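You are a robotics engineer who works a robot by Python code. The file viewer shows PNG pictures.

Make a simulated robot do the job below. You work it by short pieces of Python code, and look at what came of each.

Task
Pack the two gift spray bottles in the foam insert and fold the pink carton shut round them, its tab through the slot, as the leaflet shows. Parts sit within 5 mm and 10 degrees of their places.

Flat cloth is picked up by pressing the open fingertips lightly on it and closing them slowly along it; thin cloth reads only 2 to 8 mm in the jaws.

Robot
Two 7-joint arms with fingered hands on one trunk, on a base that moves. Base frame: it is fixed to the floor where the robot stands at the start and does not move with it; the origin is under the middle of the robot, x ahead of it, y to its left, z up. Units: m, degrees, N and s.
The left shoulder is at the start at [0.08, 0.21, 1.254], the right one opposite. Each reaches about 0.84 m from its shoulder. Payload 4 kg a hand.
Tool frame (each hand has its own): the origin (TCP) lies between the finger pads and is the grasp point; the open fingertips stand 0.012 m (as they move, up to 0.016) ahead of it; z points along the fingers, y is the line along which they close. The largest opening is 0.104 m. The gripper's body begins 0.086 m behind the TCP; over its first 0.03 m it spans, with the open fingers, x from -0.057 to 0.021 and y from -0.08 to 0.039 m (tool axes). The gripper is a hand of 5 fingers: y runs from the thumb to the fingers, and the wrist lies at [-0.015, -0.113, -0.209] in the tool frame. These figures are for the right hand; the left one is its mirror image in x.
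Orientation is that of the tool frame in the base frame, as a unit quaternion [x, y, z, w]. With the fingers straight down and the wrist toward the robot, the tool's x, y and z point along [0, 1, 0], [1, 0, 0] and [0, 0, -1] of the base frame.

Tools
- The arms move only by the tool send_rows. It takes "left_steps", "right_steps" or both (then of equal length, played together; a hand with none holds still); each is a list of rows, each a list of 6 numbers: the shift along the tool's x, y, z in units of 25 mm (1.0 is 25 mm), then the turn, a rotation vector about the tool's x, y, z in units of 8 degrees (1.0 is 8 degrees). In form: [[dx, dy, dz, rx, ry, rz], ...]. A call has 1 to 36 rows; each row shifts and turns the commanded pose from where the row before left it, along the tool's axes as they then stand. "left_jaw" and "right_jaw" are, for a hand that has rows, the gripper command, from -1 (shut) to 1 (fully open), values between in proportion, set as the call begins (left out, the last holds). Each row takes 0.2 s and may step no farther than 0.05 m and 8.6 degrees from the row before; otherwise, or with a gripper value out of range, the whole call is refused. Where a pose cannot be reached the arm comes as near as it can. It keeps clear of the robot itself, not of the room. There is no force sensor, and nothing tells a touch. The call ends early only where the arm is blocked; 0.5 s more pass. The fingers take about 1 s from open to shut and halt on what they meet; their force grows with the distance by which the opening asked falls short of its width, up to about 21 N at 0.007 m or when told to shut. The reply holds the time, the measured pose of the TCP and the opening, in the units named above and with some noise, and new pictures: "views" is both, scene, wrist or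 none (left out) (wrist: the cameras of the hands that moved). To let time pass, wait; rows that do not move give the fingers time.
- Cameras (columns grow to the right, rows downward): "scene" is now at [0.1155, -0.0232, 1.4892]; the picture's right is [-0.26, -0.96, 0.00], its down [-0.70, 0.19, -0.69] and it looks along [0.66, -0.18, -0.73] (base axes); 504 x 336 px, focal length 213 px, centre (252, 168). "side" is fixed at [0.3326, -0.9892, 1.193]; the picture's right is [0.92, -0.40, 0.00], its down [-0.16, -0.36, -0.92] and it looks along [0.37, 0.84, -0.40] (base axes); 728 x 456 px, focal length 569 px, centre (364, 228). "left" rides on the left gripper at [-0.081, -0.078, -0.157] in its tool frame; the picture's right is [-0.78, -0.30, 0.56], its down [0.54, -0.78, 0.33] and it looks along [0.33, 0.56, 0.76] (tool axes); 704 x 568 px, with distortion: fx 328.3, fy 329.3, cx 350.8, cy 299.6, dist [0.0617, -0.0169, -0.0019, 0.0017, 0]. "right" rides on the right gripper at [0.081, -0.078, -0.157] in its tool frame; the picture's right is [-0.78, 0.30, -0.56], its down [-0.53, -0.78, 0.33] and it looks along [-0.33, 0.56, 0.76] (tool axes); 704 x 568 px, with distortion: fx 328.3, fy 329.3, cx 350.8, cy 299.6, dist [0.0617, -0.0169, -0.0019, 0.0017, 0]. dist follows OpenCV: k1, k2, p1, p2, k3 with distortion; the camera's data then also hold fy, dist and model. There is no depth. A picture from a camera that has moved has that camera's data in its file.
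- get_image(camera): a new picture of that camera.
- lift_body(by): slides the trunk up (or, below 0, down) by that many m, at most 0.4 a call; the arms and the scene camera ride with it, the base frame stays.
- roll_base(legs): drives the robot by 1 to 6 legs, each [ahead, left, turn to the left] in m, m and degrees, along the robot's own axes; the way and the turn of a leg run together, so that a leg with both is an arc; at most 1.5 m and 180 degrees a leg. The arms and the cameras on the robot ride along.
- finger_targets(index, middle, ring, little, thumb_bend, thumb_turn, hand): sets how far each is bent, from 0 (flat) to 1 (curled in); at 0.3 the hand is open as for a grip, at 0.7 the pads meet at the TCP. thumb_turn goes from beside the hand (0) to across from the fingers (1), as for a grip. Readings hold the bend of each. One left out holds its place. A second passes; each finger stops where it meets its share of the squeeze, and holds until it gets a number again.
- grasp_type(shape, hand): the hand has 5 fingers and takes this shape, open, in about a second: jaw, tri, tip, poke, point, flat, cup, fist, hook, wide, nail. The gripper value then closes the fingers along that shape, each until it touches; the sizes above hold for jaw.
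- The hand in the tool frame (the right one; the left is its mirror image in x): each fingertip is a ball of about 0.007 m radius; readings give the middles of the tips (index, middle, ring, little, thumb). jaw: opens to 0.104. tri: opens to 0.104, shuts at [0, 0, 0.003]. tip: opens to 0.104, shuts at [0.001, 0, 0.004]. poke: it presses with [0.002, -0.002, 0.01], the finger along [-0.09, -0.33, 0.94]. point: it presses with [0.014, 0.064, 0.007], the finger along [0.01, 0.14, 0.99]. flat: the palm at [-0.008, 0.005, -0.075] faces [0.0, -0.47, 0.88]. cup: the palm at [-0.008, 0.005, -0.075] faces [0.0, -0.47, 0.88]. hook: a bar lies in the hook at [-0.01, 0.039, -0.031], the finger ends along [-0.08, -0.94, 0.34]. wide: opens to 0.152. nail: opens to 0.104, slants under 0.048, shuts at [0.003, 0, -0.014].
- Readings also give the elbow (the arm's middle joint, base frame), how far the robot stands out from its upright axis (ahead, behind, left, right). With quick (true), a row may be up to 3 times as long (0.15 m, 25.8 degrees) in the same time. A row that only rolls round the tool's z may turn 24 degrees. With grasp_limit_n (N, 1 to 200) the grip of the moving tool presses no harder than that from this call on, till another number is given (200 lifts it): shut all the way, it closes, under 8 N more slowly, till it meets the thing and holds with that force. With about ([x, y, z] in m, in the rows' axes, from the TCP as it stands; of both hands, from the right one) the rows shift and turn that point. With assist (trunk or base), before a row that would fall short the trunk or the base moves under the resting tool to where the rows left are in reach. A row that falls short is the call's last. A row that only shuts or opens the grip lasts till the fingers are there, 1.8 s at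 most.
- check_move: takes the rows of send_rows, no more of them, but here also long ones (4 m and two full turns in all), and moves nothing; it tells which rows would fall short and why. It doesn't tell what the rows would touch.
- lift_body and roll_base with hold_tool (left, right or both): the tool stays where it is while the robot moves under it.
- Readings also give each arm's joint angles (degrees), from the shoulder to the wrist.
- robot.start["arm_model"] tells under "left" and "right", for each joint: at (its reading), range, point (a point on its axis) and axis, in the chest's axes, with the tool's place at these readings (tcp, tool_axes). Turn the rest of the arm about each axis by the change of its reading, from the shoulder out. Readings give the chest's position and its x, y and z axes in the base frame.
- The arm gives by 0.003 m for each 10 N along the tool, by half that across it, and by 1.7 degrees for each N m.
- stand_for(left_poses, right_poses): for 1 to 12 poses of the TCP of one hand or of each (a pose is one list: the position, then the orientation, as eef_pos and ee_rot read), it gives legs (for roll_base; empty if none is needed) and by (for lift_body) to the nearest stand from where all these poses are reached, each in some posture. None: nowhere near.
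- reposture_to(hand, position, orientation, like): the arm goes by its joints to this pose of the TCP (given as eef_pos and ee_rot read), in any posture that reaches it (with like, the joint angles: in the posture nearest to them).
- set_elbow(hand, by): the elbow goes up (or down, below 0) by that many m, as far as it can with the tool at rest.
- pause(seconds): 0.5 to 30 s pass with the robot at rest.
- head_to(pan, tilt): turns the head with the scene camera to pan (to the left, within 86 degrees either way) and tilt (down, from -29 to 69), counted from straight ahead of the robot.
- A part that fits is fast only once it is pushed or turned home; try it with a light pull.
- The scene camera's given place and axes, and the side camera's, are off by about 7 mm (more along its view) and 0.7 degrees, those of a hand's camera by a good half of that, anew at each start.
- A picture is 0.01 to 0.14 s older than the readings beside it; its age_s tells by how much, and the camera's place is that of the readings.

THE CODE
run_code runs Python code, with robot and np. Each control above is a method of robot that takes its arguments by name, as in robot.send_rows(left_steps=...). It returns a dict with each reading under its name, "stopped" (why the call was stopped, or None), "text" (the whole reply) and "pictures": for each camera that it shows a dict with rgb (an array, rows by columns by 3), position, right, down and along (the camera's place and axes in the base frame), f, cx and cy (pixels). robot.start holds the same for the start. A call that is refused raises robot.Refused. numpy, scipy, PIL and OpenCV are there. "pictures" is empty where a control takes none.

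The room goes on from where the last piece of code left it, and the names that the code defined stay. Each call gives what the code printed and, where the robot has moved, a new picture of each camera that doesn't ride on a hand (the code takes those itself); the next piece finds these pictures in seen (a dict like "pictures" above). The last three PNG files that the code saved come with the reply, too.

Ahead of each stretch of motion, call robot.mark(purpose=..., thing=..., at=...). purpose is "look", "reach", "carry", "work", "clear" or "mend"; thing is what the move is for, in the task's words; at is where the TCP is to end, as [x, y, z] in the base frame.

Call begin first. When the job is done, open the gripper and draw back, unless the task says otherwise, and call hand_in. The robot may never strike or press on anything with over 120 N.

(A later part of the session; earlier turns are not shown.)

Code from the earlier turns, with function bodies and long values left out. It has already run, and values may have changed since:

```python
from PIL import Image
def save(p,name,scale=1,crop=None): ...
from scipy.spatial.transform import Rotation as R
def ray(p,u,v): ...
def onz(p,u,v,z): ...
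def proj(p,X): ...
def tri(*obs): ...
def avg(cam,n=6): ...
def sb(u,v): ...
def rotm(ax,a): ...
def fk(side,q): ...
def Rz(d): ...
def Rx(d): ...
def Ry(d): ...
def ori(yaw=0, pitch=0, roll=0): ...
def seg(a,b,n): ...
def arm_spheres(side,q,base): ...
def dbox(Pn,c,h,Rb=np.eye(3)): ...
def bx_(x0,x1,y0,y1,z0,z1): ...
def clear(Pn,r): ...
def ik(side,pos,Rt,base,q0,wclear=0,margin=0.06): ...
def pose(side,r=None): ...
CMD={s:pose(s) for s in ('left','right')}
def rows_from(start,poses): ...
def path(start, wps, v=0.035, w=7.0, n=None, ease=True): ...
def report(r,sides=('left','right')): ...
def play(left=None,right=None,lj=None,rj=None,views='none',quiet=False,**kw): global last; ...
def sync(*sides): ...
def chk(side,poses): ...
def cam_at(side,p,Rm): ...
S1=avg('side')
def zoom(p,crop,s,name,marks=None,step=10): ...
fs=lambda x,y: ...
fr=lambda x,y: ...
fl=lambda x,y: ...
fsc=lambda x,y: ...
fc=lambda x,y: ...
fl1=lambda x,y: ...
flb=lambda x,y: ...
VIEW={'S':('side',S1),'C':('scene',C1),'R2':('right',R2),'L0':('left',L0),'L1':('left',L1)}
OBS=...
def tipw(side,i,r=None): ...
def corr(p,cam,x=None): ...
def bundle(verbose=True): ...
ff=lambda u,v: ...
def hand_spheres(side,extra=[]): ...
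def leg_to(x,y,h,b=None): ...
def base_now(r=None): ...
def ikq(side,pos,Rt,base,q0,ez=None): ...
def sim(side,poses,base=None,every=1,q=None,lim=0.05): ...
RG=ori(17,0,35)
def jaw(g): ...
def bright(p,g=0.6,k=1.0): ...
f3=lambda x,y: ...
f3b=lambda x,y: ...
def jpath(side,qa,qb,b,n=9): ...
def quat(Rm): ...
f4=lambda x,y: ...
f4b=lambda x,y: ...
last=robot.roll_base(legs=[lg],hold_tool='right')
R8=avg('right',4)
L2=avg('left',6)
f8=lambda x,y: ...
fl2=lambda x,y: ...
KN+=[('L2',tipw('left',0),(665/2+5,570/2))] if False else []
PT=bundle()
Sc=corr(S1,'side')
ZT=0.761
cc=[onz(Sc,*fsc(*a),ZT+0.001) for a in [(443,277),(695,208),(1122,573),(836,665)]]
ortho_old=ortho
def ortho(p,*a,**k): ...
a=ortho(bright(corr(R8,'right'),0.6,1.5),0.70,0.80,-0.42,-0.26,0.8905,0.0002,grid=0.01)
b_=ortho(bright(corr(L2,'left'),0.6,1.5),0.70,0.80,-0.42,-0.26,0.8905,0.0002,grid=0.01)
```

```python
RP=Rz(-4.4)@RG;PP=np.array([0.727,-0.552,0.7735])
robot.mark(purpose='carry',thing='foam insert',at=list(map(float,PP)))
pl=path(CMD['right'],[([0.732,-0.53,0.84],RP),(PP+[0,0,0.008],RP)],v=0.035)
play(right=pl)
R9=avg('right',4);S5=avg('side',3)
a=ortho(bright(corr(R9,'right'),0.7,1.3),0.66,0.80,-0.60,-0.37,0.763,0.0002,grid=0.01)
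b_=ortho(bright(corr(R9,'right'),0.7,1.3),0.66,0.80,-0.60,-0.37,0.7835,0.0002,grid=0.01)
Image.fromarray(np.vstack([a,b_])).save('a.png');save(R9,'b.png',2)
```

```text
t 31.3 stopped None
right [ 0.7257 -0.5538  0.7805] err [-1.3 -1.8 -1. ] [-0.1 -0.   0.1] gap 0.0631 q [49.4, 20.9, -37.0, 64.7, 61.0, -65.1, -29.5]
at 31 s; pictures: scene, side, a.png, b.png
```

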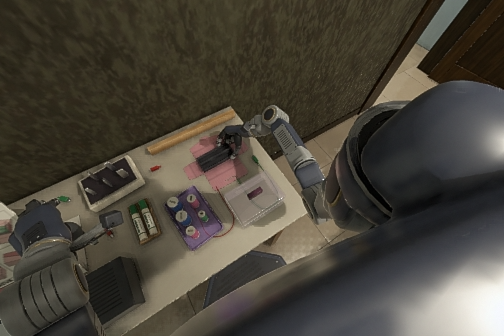

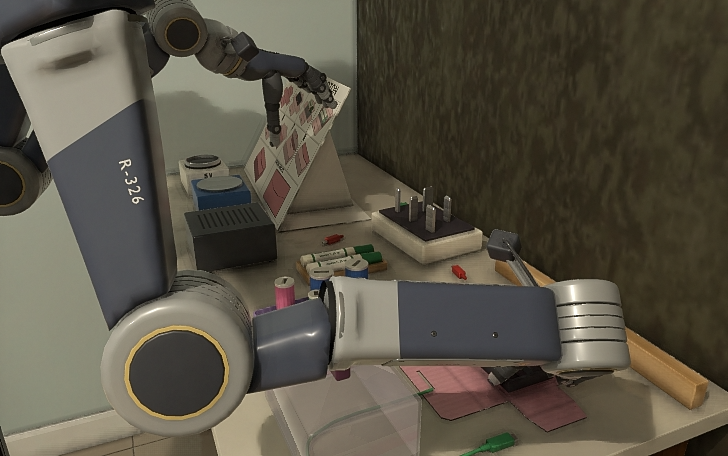

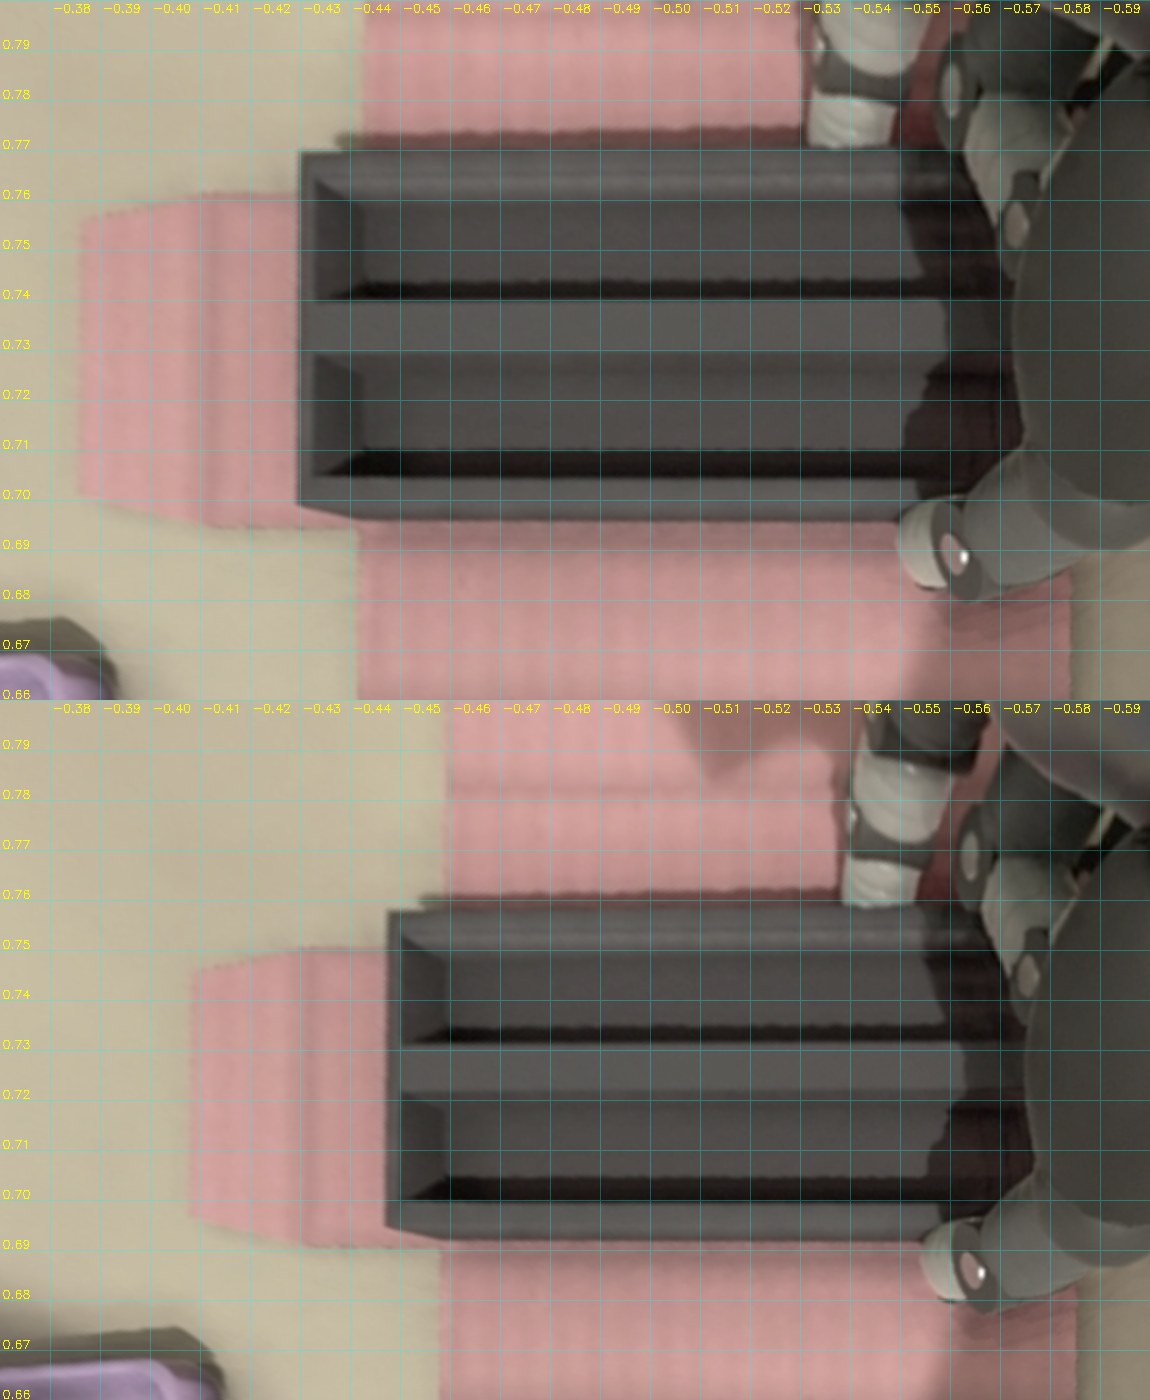

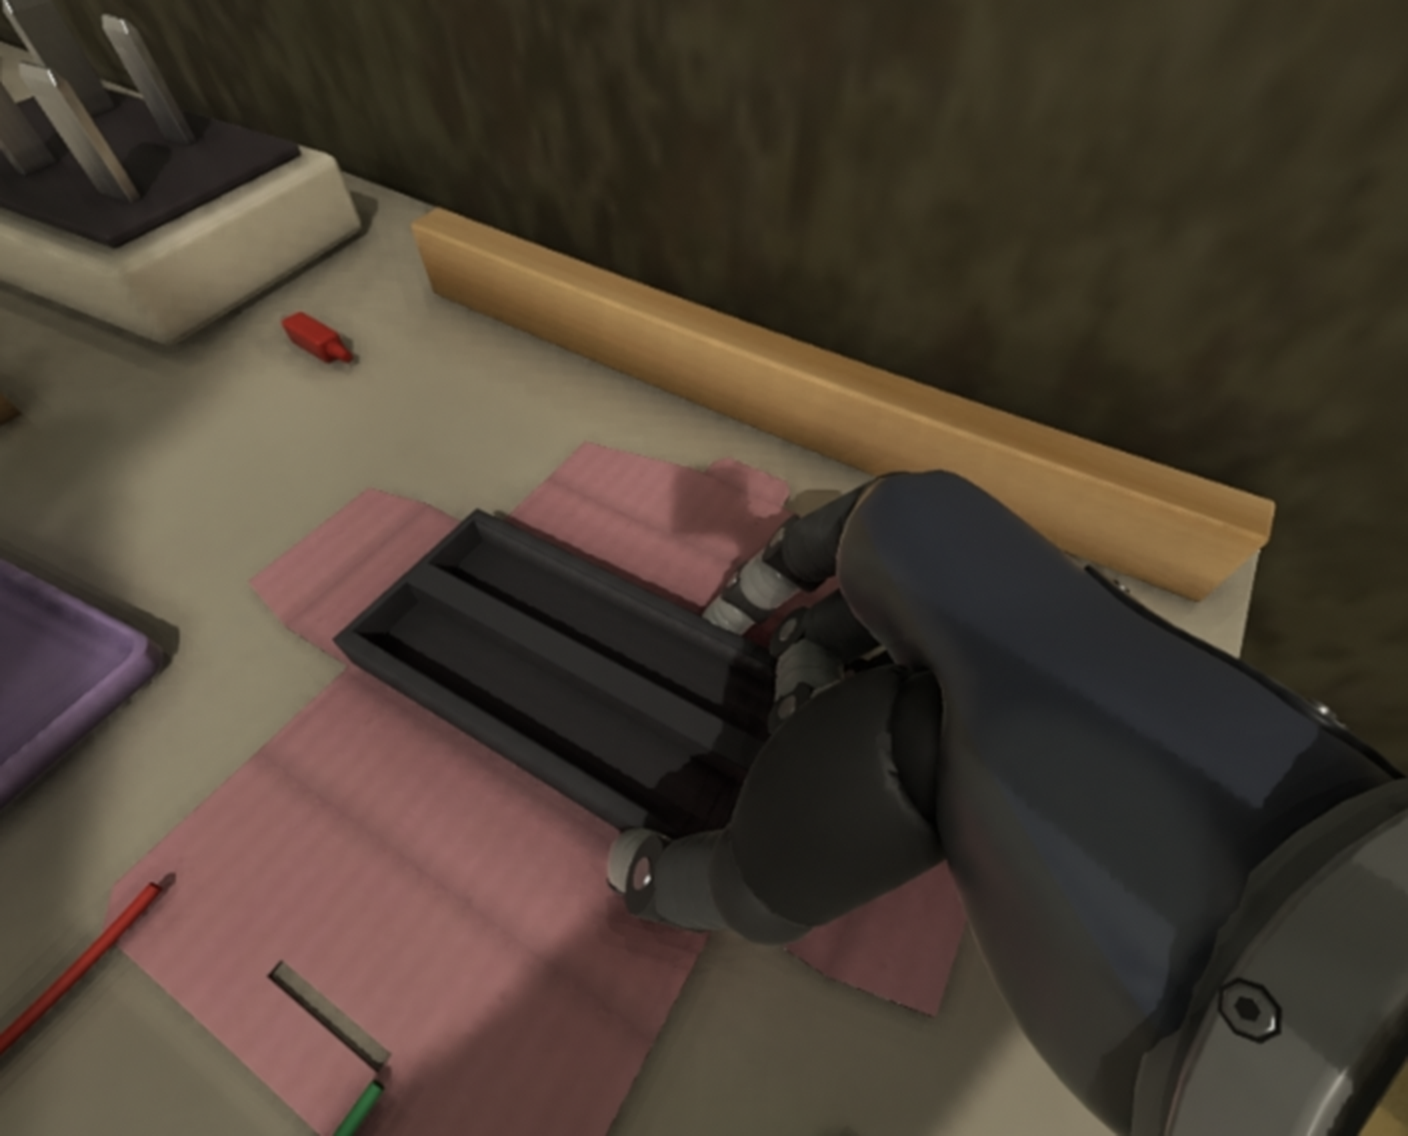

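```python
PP=np.array([0.728,-0.551,0.7737])
play(right=path(CMD['right'],[(PP,RP)],n=2))
print(last['right_fingertips'])
robot.mark(purpose='clear',thing='foam insert',at=[0.725,-0.555,0.83])
up=path(CMD['right'],[(PP+[0,0,0.02],RP),(PP+[-0.003,0.0,0.06],RP)],v=0.025)
play(right=[CMD['right']],rj=jaw(0.084))
play(right=up)
R10=avg('right',4)
a=ortho(bright(corr(R10,'right'),0.7,1.3),0.66,0.80,-0.62,-0.37,0.763,0.0002,grid=0.01)
b_=ortho(bright(corr(R10,'right'),0.7,1.3),0.66,0.80,-0.62,-0.37,0.7765,0.0002,grid=0.01)
Image.fromarray(np.vstack([a,b_])).save('a.png');save(R10,'b.png',2)
```

```text
t 31.9 stopped None
right [ 0.7283 -0.5521  0.7753] err [ 0.3 -1.1  1.6] [-0.   0.   0.2] gap 0.0631 q [48.9, 21.0, -36.8, 63.3, 61.5, -64.1, -30.5]
[[-0.0001, 0.0386, 0.0036], [-0.009, -0.0021, -0.0577], [-0.0248, -0.0048, -0.0657], [-0.037, -0.0068, -0.0699], [-0.0003, -0.0383, 0.0028]]
t 33.4 stopped None
right [ 0.7267 -0.5507  0.7737] err [-1.3  0.3  0. ] [-0.1  0.2  0.2] gap 0.0835 q [48.8, 21.0, -36.8, 63.2, 61.5, -64.0, -30.5]
t 34.7 stopped None
right [ 0.7242 -0.5531  0.8346] err [-0.8 -2.1  0.9] [-0.2  0.1  0.1] gap 0.0835 q [50.7, 20.7, -36.2, 75.4, 57.4, -71.9, -21.1]
at 35 s; pictures: scene, side, a.png, b.png
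```

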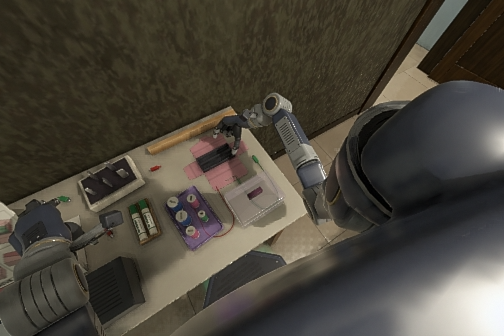

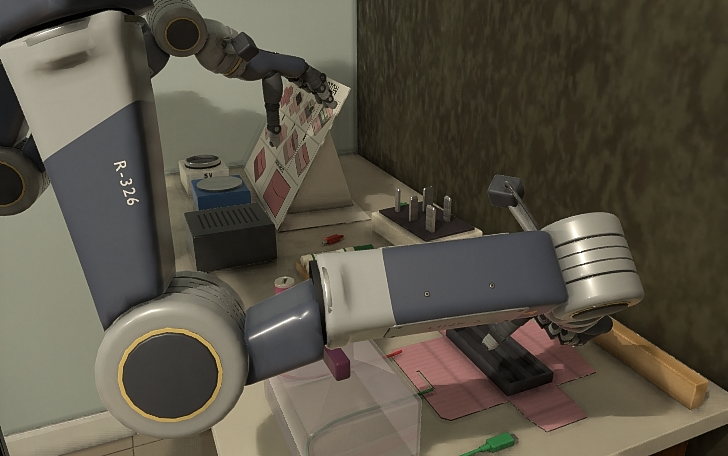

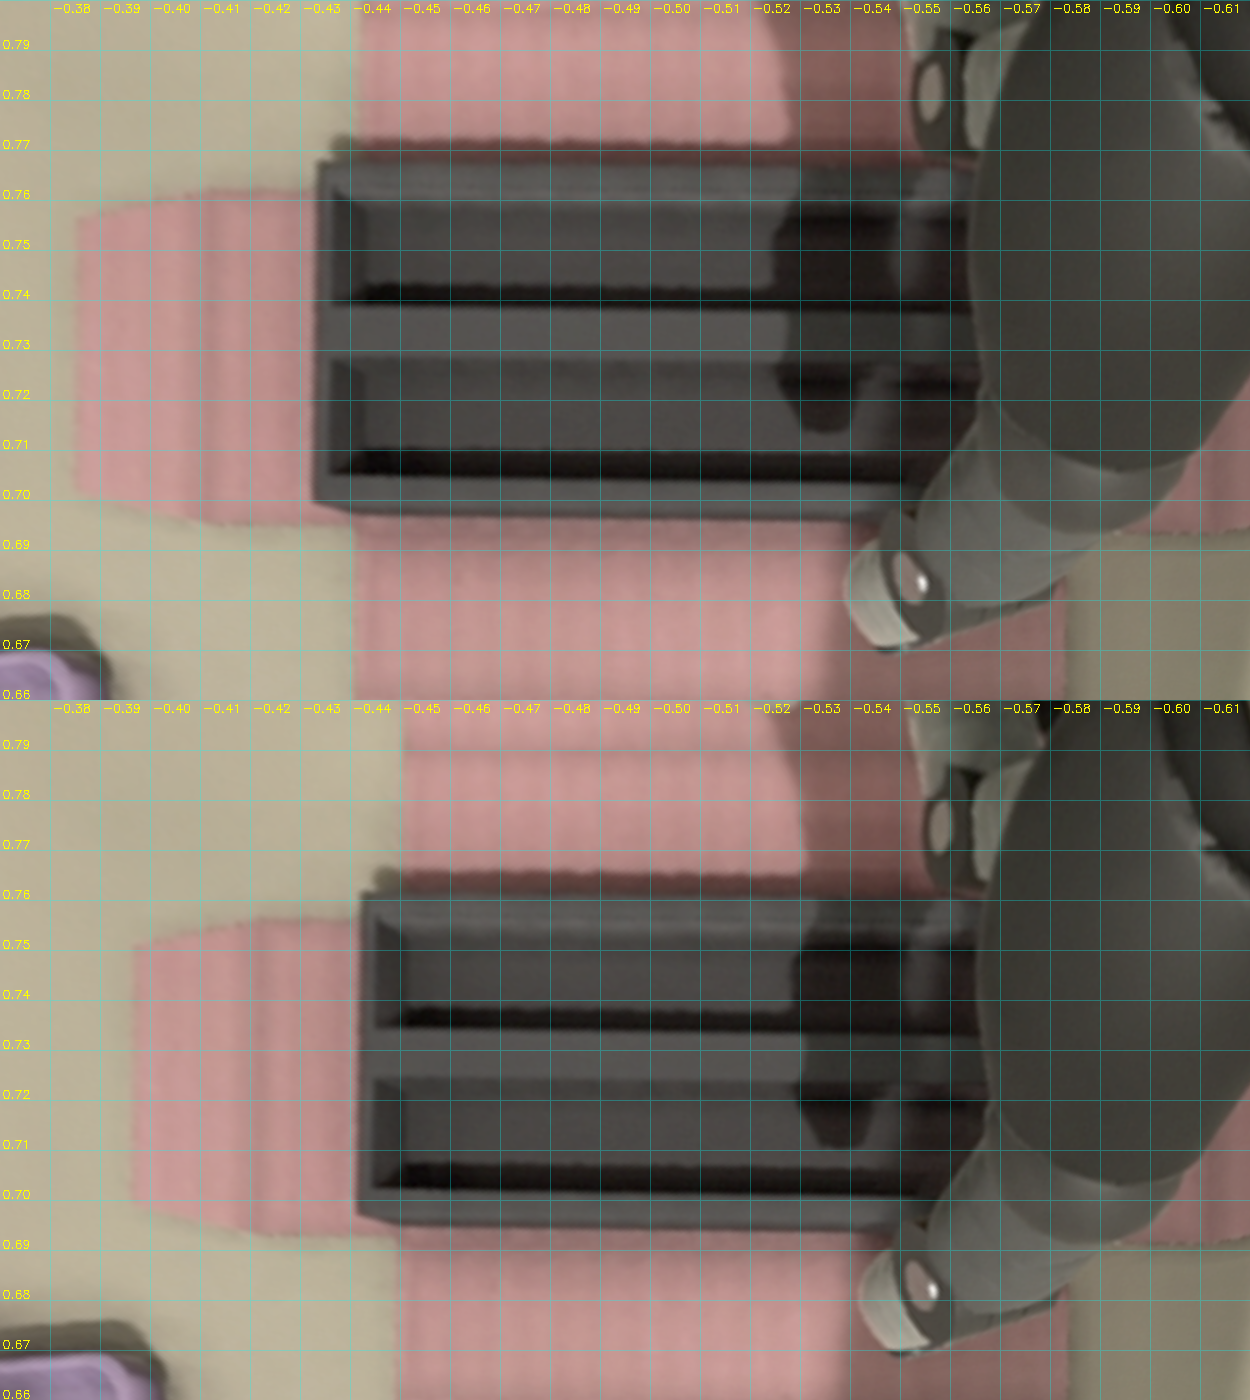

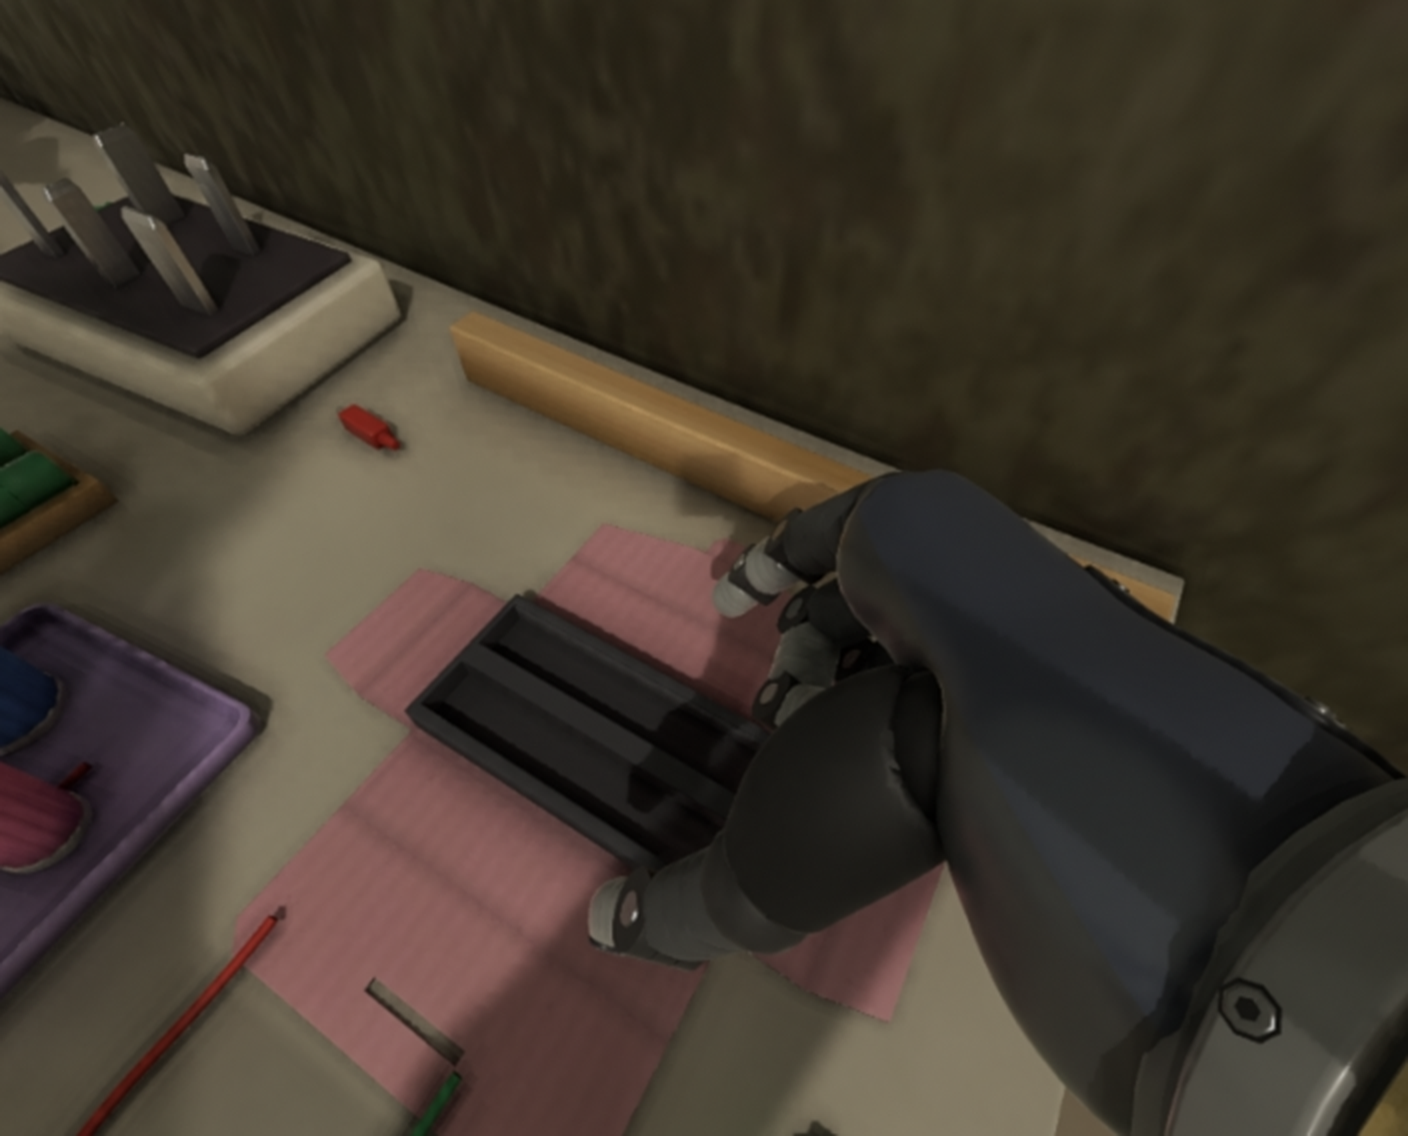

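```python
S6=avg('side',4);Sc=corr(S6,'side')
a=ortho(bright(Sc,0.7,1.3),0.66,0.80,-0.66,-0.41,0.763,0.0002,grid=0.01)
b_=ortho(bright(Sc,0.7,1.3),0.66,0.80,-0.66,-0.41,0.7765,0.0002,grid=0.01)
Image.fromarray(np.vstack([a,b_])).save('a.png')
b_=ortho(bright(corr(R8,'right'),0.7,1.3),0.56,0.74,-0.25,-0.12,0.7765,0.0002,grid=0.01)
a=ortho(bright(corr(L2,'left'),0.7,1.3),0.56,0.74,-0.25,-0.12,0.7765,0.0002,grid=0.01)
Image.fromarray(np.hstack([a,b_])).save('b.png')
```

```text
at 35 s; pictures: a.png, b.png
```

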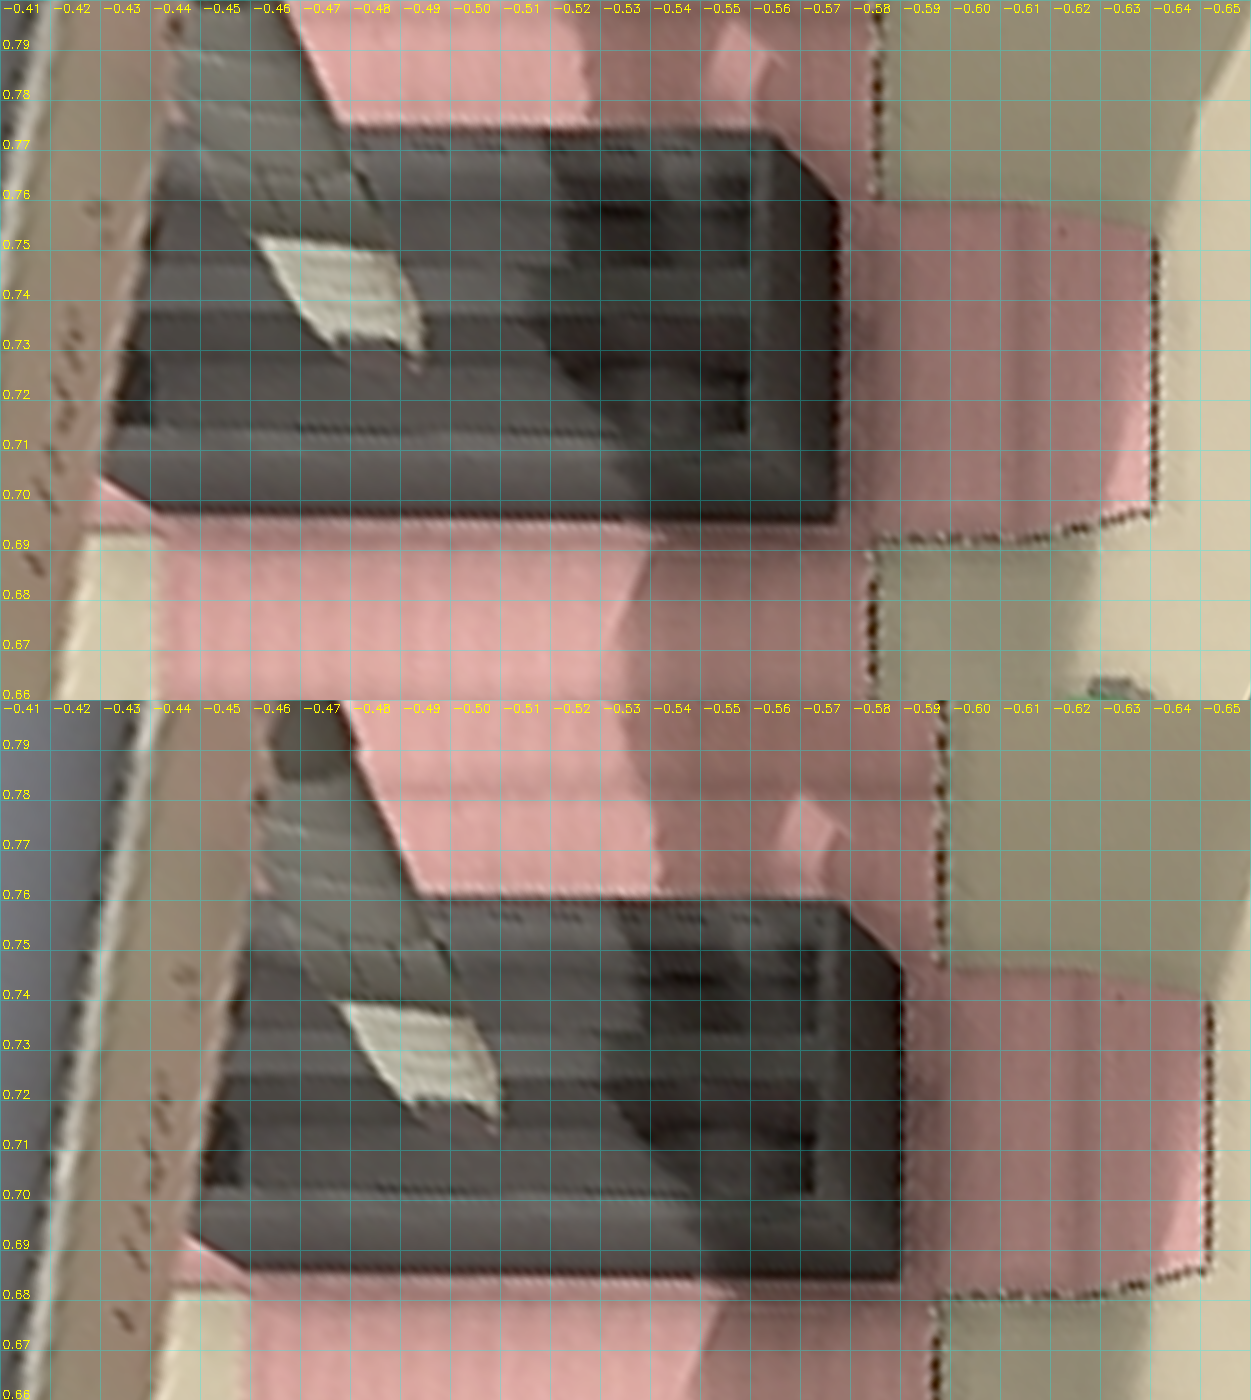

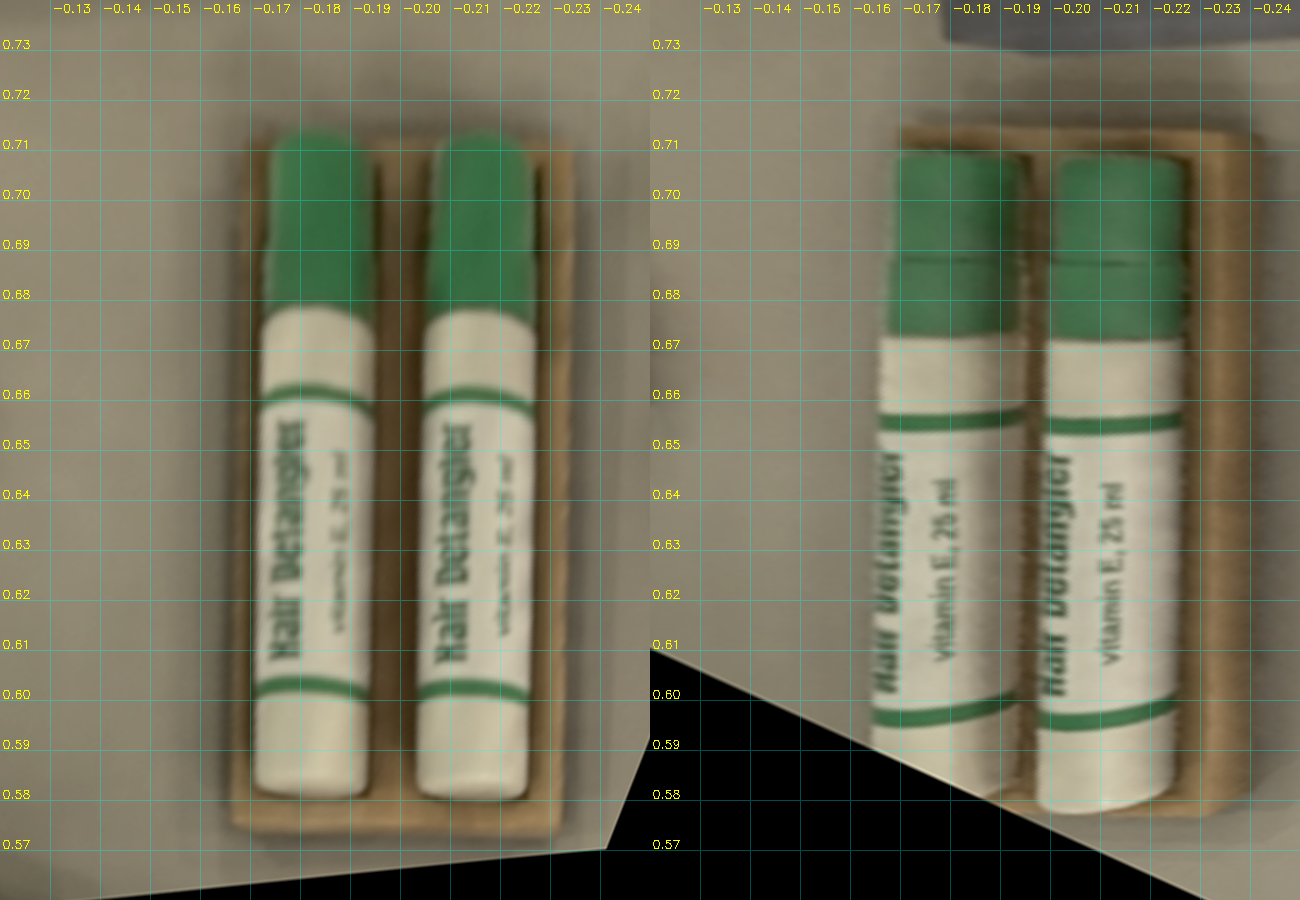

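```python
RB=ori(89,4,0)
PB1=np.array([0.642,-0.2150-0.0026,0.7913])
robot.mark(purpose='reach',thing='gift spray bottle',at=list(map(float,PB1)))
pl=path(CMD['right'],[([0.70,-0.42,0.885],ori(42,2,20)),([0.655,-0.28,0.875],ori(75,4,4)),(PB1+[0,0,0.022],RB)],v=0.04,w=7.8)
sim('right',pl,None,2,lim=0.04)
r=robot.check_move(right_steps=rows_from(CMD['right'],pl));print(r['text'][:300])
if 'every row is in reach' in r['text']:
    play(right=pl,rj=jaw(0.024));print(last['right_fingertips'])
    R11=avg('right',4);c=corr(R11,'right')
    a=ortho(bright(c,0.7,1.3),0.56,0.74,-0.27,-0.14,0.780,0.0002,grid=0.01)
    L3=avg('left',3)
    b_=ortho(bright(corr(L3,'left'),0.7,1.3),0.56,0.74,-0.27,-0.14,0.780,0.0002,grid=0.01)
    Image.fromarray(np.hstack([a,b_])).save('a.png')
    zoom(bright(c,0.7,1.3),(150,200,550,520),3.5,'b.png',proj(c,[tipw('right',0),tipw('right',4)]))
    print(tipw('right',0),tipw('right',4))
```

```text
0 [ 0.7229 -0.536   0.8426] [ 49.  21. -37.  77.  57. -72. -21.] elb [ 0.35 -0.64  0.97] 0.0 0.0 {}
2 [ 0.7125 -0.4766  0.8729] [ 43.  24. -42.  83.  55. -75. -20.] elb [ 0.37 -0.64  0.97] 0.0 0.0 {}
4 [ 0.6994 -0.4177  0.885 ] [ 35.  27. -47.  86.  53. -76. -21.] elb [ 0.39 -0.64  0.98] 0.0 0.0 {}
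6 [ 0.681  -0.359   0.8832] [ 28.  29. -51.  86.  53. -73. -26.] elb [ 0.41 -0.64  0.98] 0.0 0.0 {}
8 [ 0.661  -0.3014  0.878 ] [ 20.  32. -55.  84.  53. -70. -31.] elb [ 0.43 -0.62  0.99] 0.0 0.0 {}
10 [ 0.6474 -0.2465  0.8509] [ 10.  35. -57.  76.  56. -64. -39.] elb [ 0.46 -0.6   1.  ] 0.0 0.0 {}
12 [ 0.642  -0.2176  0.8133] [  3.  37. -58.  66.  60. -58. -48.] elb [ 0.47 -0.58  1.01] 0.0 0.0 {'spools': 0.016}
every row is in reach
right fingertips at the last pose, as now bent (base frame): [[0.643, -0.17, 0.813], [0.651, -0.226, 0.86], [0.667, -0.23, 0.868], [0.679, -0.232, 0.875], [0.641, -0.269, 0.807]]
t 38.1 stopped None
right [ 0.6396 -0.2195  0.8146] err [-2.4 -1.9  1.3] [ 0.1 -0.3 -0. ] gap 0.0237 q [3.5, 36.0, -57.7, 67.5, 58.6, -58.0, -47.7]
[[-0.0004, 0.0198, 0.0038], [-0.0086, -0.0042, -0.0469], [-0.0251, -0.0071, -0.0562], [-0.0359, -0.0084, -0.0617], [-0.0002, -0.0199, 0.0033]]
[ 0.6404 -0.1995  0.8122] [ 0.6395 -0.2391  0.8099]
at 38 s; pictures: scene, side, a.png, b.png
```

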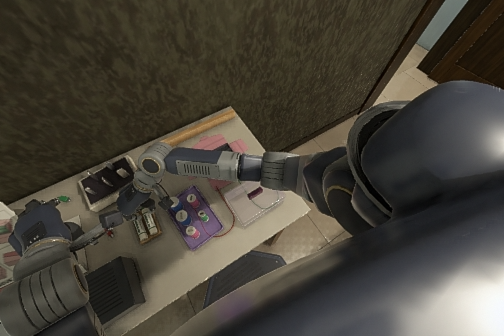

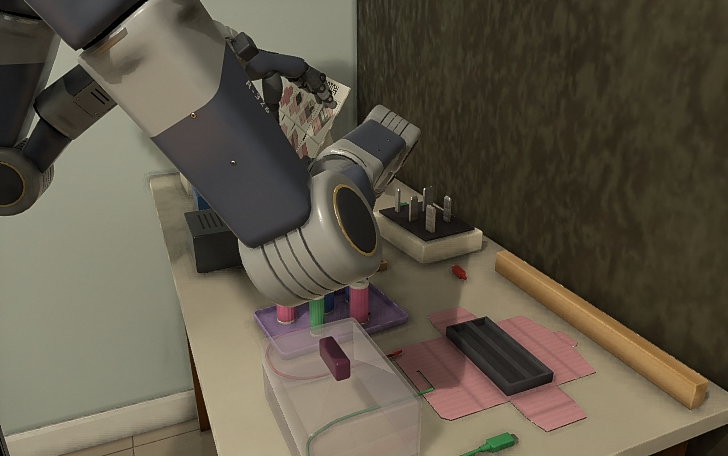

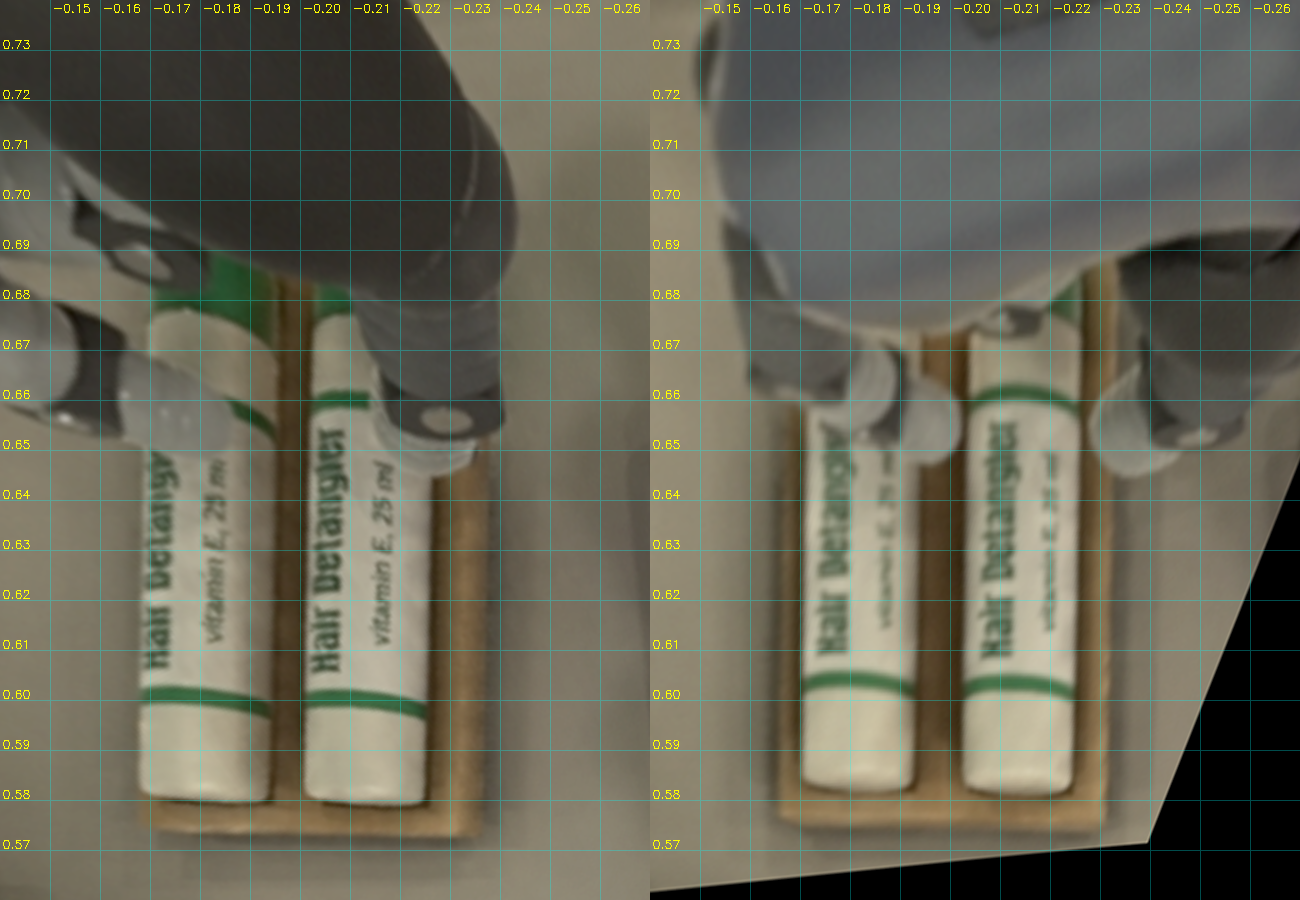

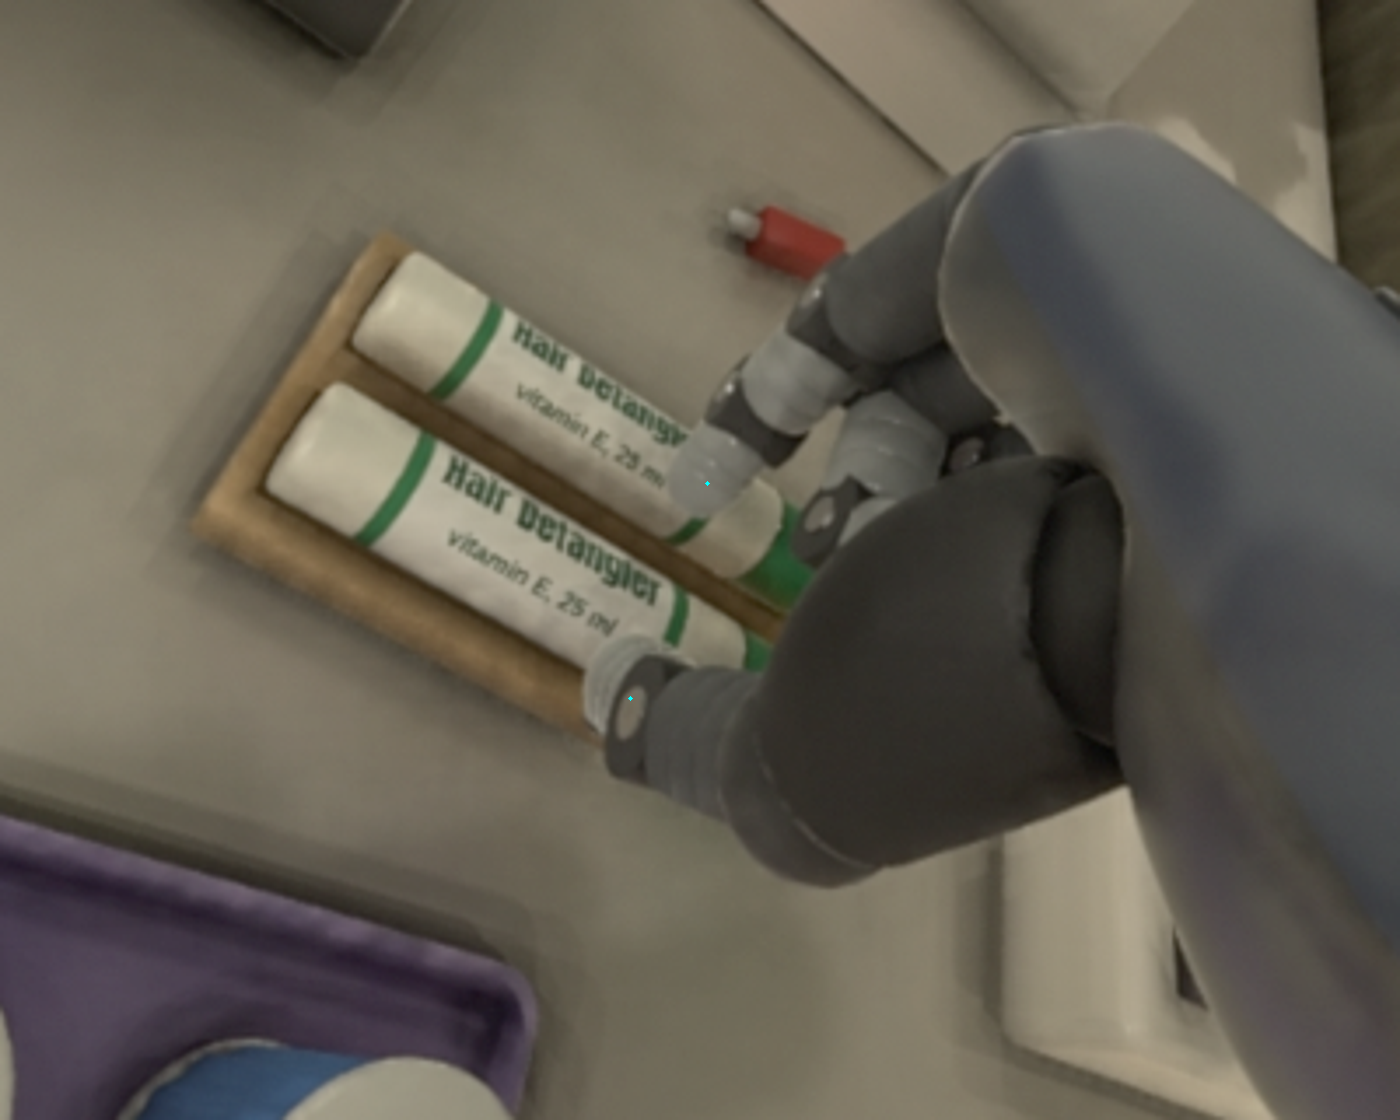

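```python
def meas(n=10,show=False):
    global last
    ps={'left':[],'right':[]};qs={'left':[],'right':[]};ft={'left':[],'right':[]}
    for i in range(n):
        r=robot.get_image(camera='scene')
        for s in ps: ps[s].append(r[s+'_eef_pos']);qs[s].append(r[s+'_ee_rot']);ft[s].append(r[s+'_fingertips'])
    out={}
    for s in ps:
        out[s]=(np.mean(ps[s],0),R.from_quat(qs[s]).mean().as_matrix(),np.mean(ft[s],0))
        if show: print(s,np.array(ps[s]),np.std(ps[s],0),np.std(ft[s],0)[0])
    last=r
    return out
m=meas(10,True);print(m['right'][0]-CMD['right'][0])
```

```text
Traceback (most recent call last):
  File "code40", line 14, in <module>
    m=meas(10,True);print(m['right'][0]-CMD['right'][0])
  File "code40", line 7, in meas
    for s in ps: ps[s].append(r[s+'_eef_pos']);qs[s].append(r[s+'_ee_rot']);ft[s].append(r[s+'_fingertips'])
                              ~^^^^^^^^^^^^^^
KeyError: 'left_eef_pos'
at 38 s; pictures: none, as the robot has not moved
```

```python
ps=[];Ms=[]
for i in range(10):
    r=robot.get_image(camera='right');p=r['pictures']['right'];ps.append(p['position']);Ms.append(np.stack([p['right'],p['down'],p['along']],1))
print(r.keys());print(np.array(ps),np.std(ps,0));print(np.std(Ms,0))
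pc,Rc=CMD['right'];print(Rc.T@(np.mean(ps,0)-pc), Rc.T@np.mean(Ms,0))
tp,tR=pose('right');print(tR.T@(np.mean(ps,0)-tp))
```

```text
dict_keys(['stopped', 'text', 'taken', 'pictures'])
[[ 0.557 -0.306  0.964]
 [ 0.557 -0.306  0.964]
 [ 0.557 -0.306  0.964]
 [ 0.557 -0.306  0.964]
 [ 0.557 -0.306  0.964]
 [ 0.557 -0.306  0.964]
 [ 0.557 -0.306  0.964]
 [ 0.557 -0.306  0.964]
 [ 0.557 -0.306  0.964]
 [ 0.557 -0.306  0.964]] [0. 0. 0.]
[[0. 0. 0.]
 [0. 0. 0.]
 [0. 0. 0.]]
[ 0.0834 -0.0791 -0.1566] [[-0.7736 -0.5361 -0.3378]
 [ 0.2949 -0.7764  0.557 ]
 [-0.5609  0.3311  0.7587]]
[ 0.0802 -0.077  -0.1558]
at 38 s; pictures: none, as the robot has not moved
```

```python
print(L2['position'],L3['position'],L2['along'],L3['along'],pose('left')[0],CMD['left'][0])
ERR={'left':[],'right':[]}
def shift(side,d):
    CMD[side]=(CMD[side][0]+np.array(d),CMD[side][1])
shift('right',[-0.0011,-0.0013,0.0006])
PB1=np.array([0.642,-0.1983-0.0198,0.7915])
play(right=path(CMD['right'],[(PB1+[0,0,0.008],RB),(PB1,RB)],v=0.01))
print(last['right_fingertips'],last['right_bend'],tipw('right',0),tipw('right',4))
R12=avg('right',2);L4=avg('left',2)
zoom(bright(R12,0.7,1.3),(200,250,450,450),5,'a.png');zoom(bright(L4,0.7,1.3),(500,350,704,568),5,'b.png')
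```

```text
[ 0.5099 -0.2493  1.116 ] [ 0.5109 -0.248   1.1157] [ 0.6632  0.5561 -0.5009] [ 0.6648  0.5564 -0.4984] [ 0.6112 -0.1322  0.9997] [ 0.6113 -0.1332  0.9986]
t 39.2 stopped None
right [ 0.6426 -0.2196  0.7926] err [ 0.6 -1.5  1.1] [ 0.1 -0.3  0.1] gap 0.0237 q [3.0, 35.8, -58.9, 63.2, 60.8, -54.6, -51.0]
[[-0.0004, 0.0198, 0.0038], [-0.0086, -0.0042, -0.0469], [-0.0251, -0.0071, -0.0562], [-0.0359, -0.0084, -0.0617], [-0.0002, -0.0199, 0.0033]] [0.6, 0.93, 0.95, 0.96, 0.61, 1.0] [ 0.6433 -0.1996  0.7902] [ 0.6425 -0.2392  0.7879]
at 39 s; pictures: scene, side, a.png, b.png
```

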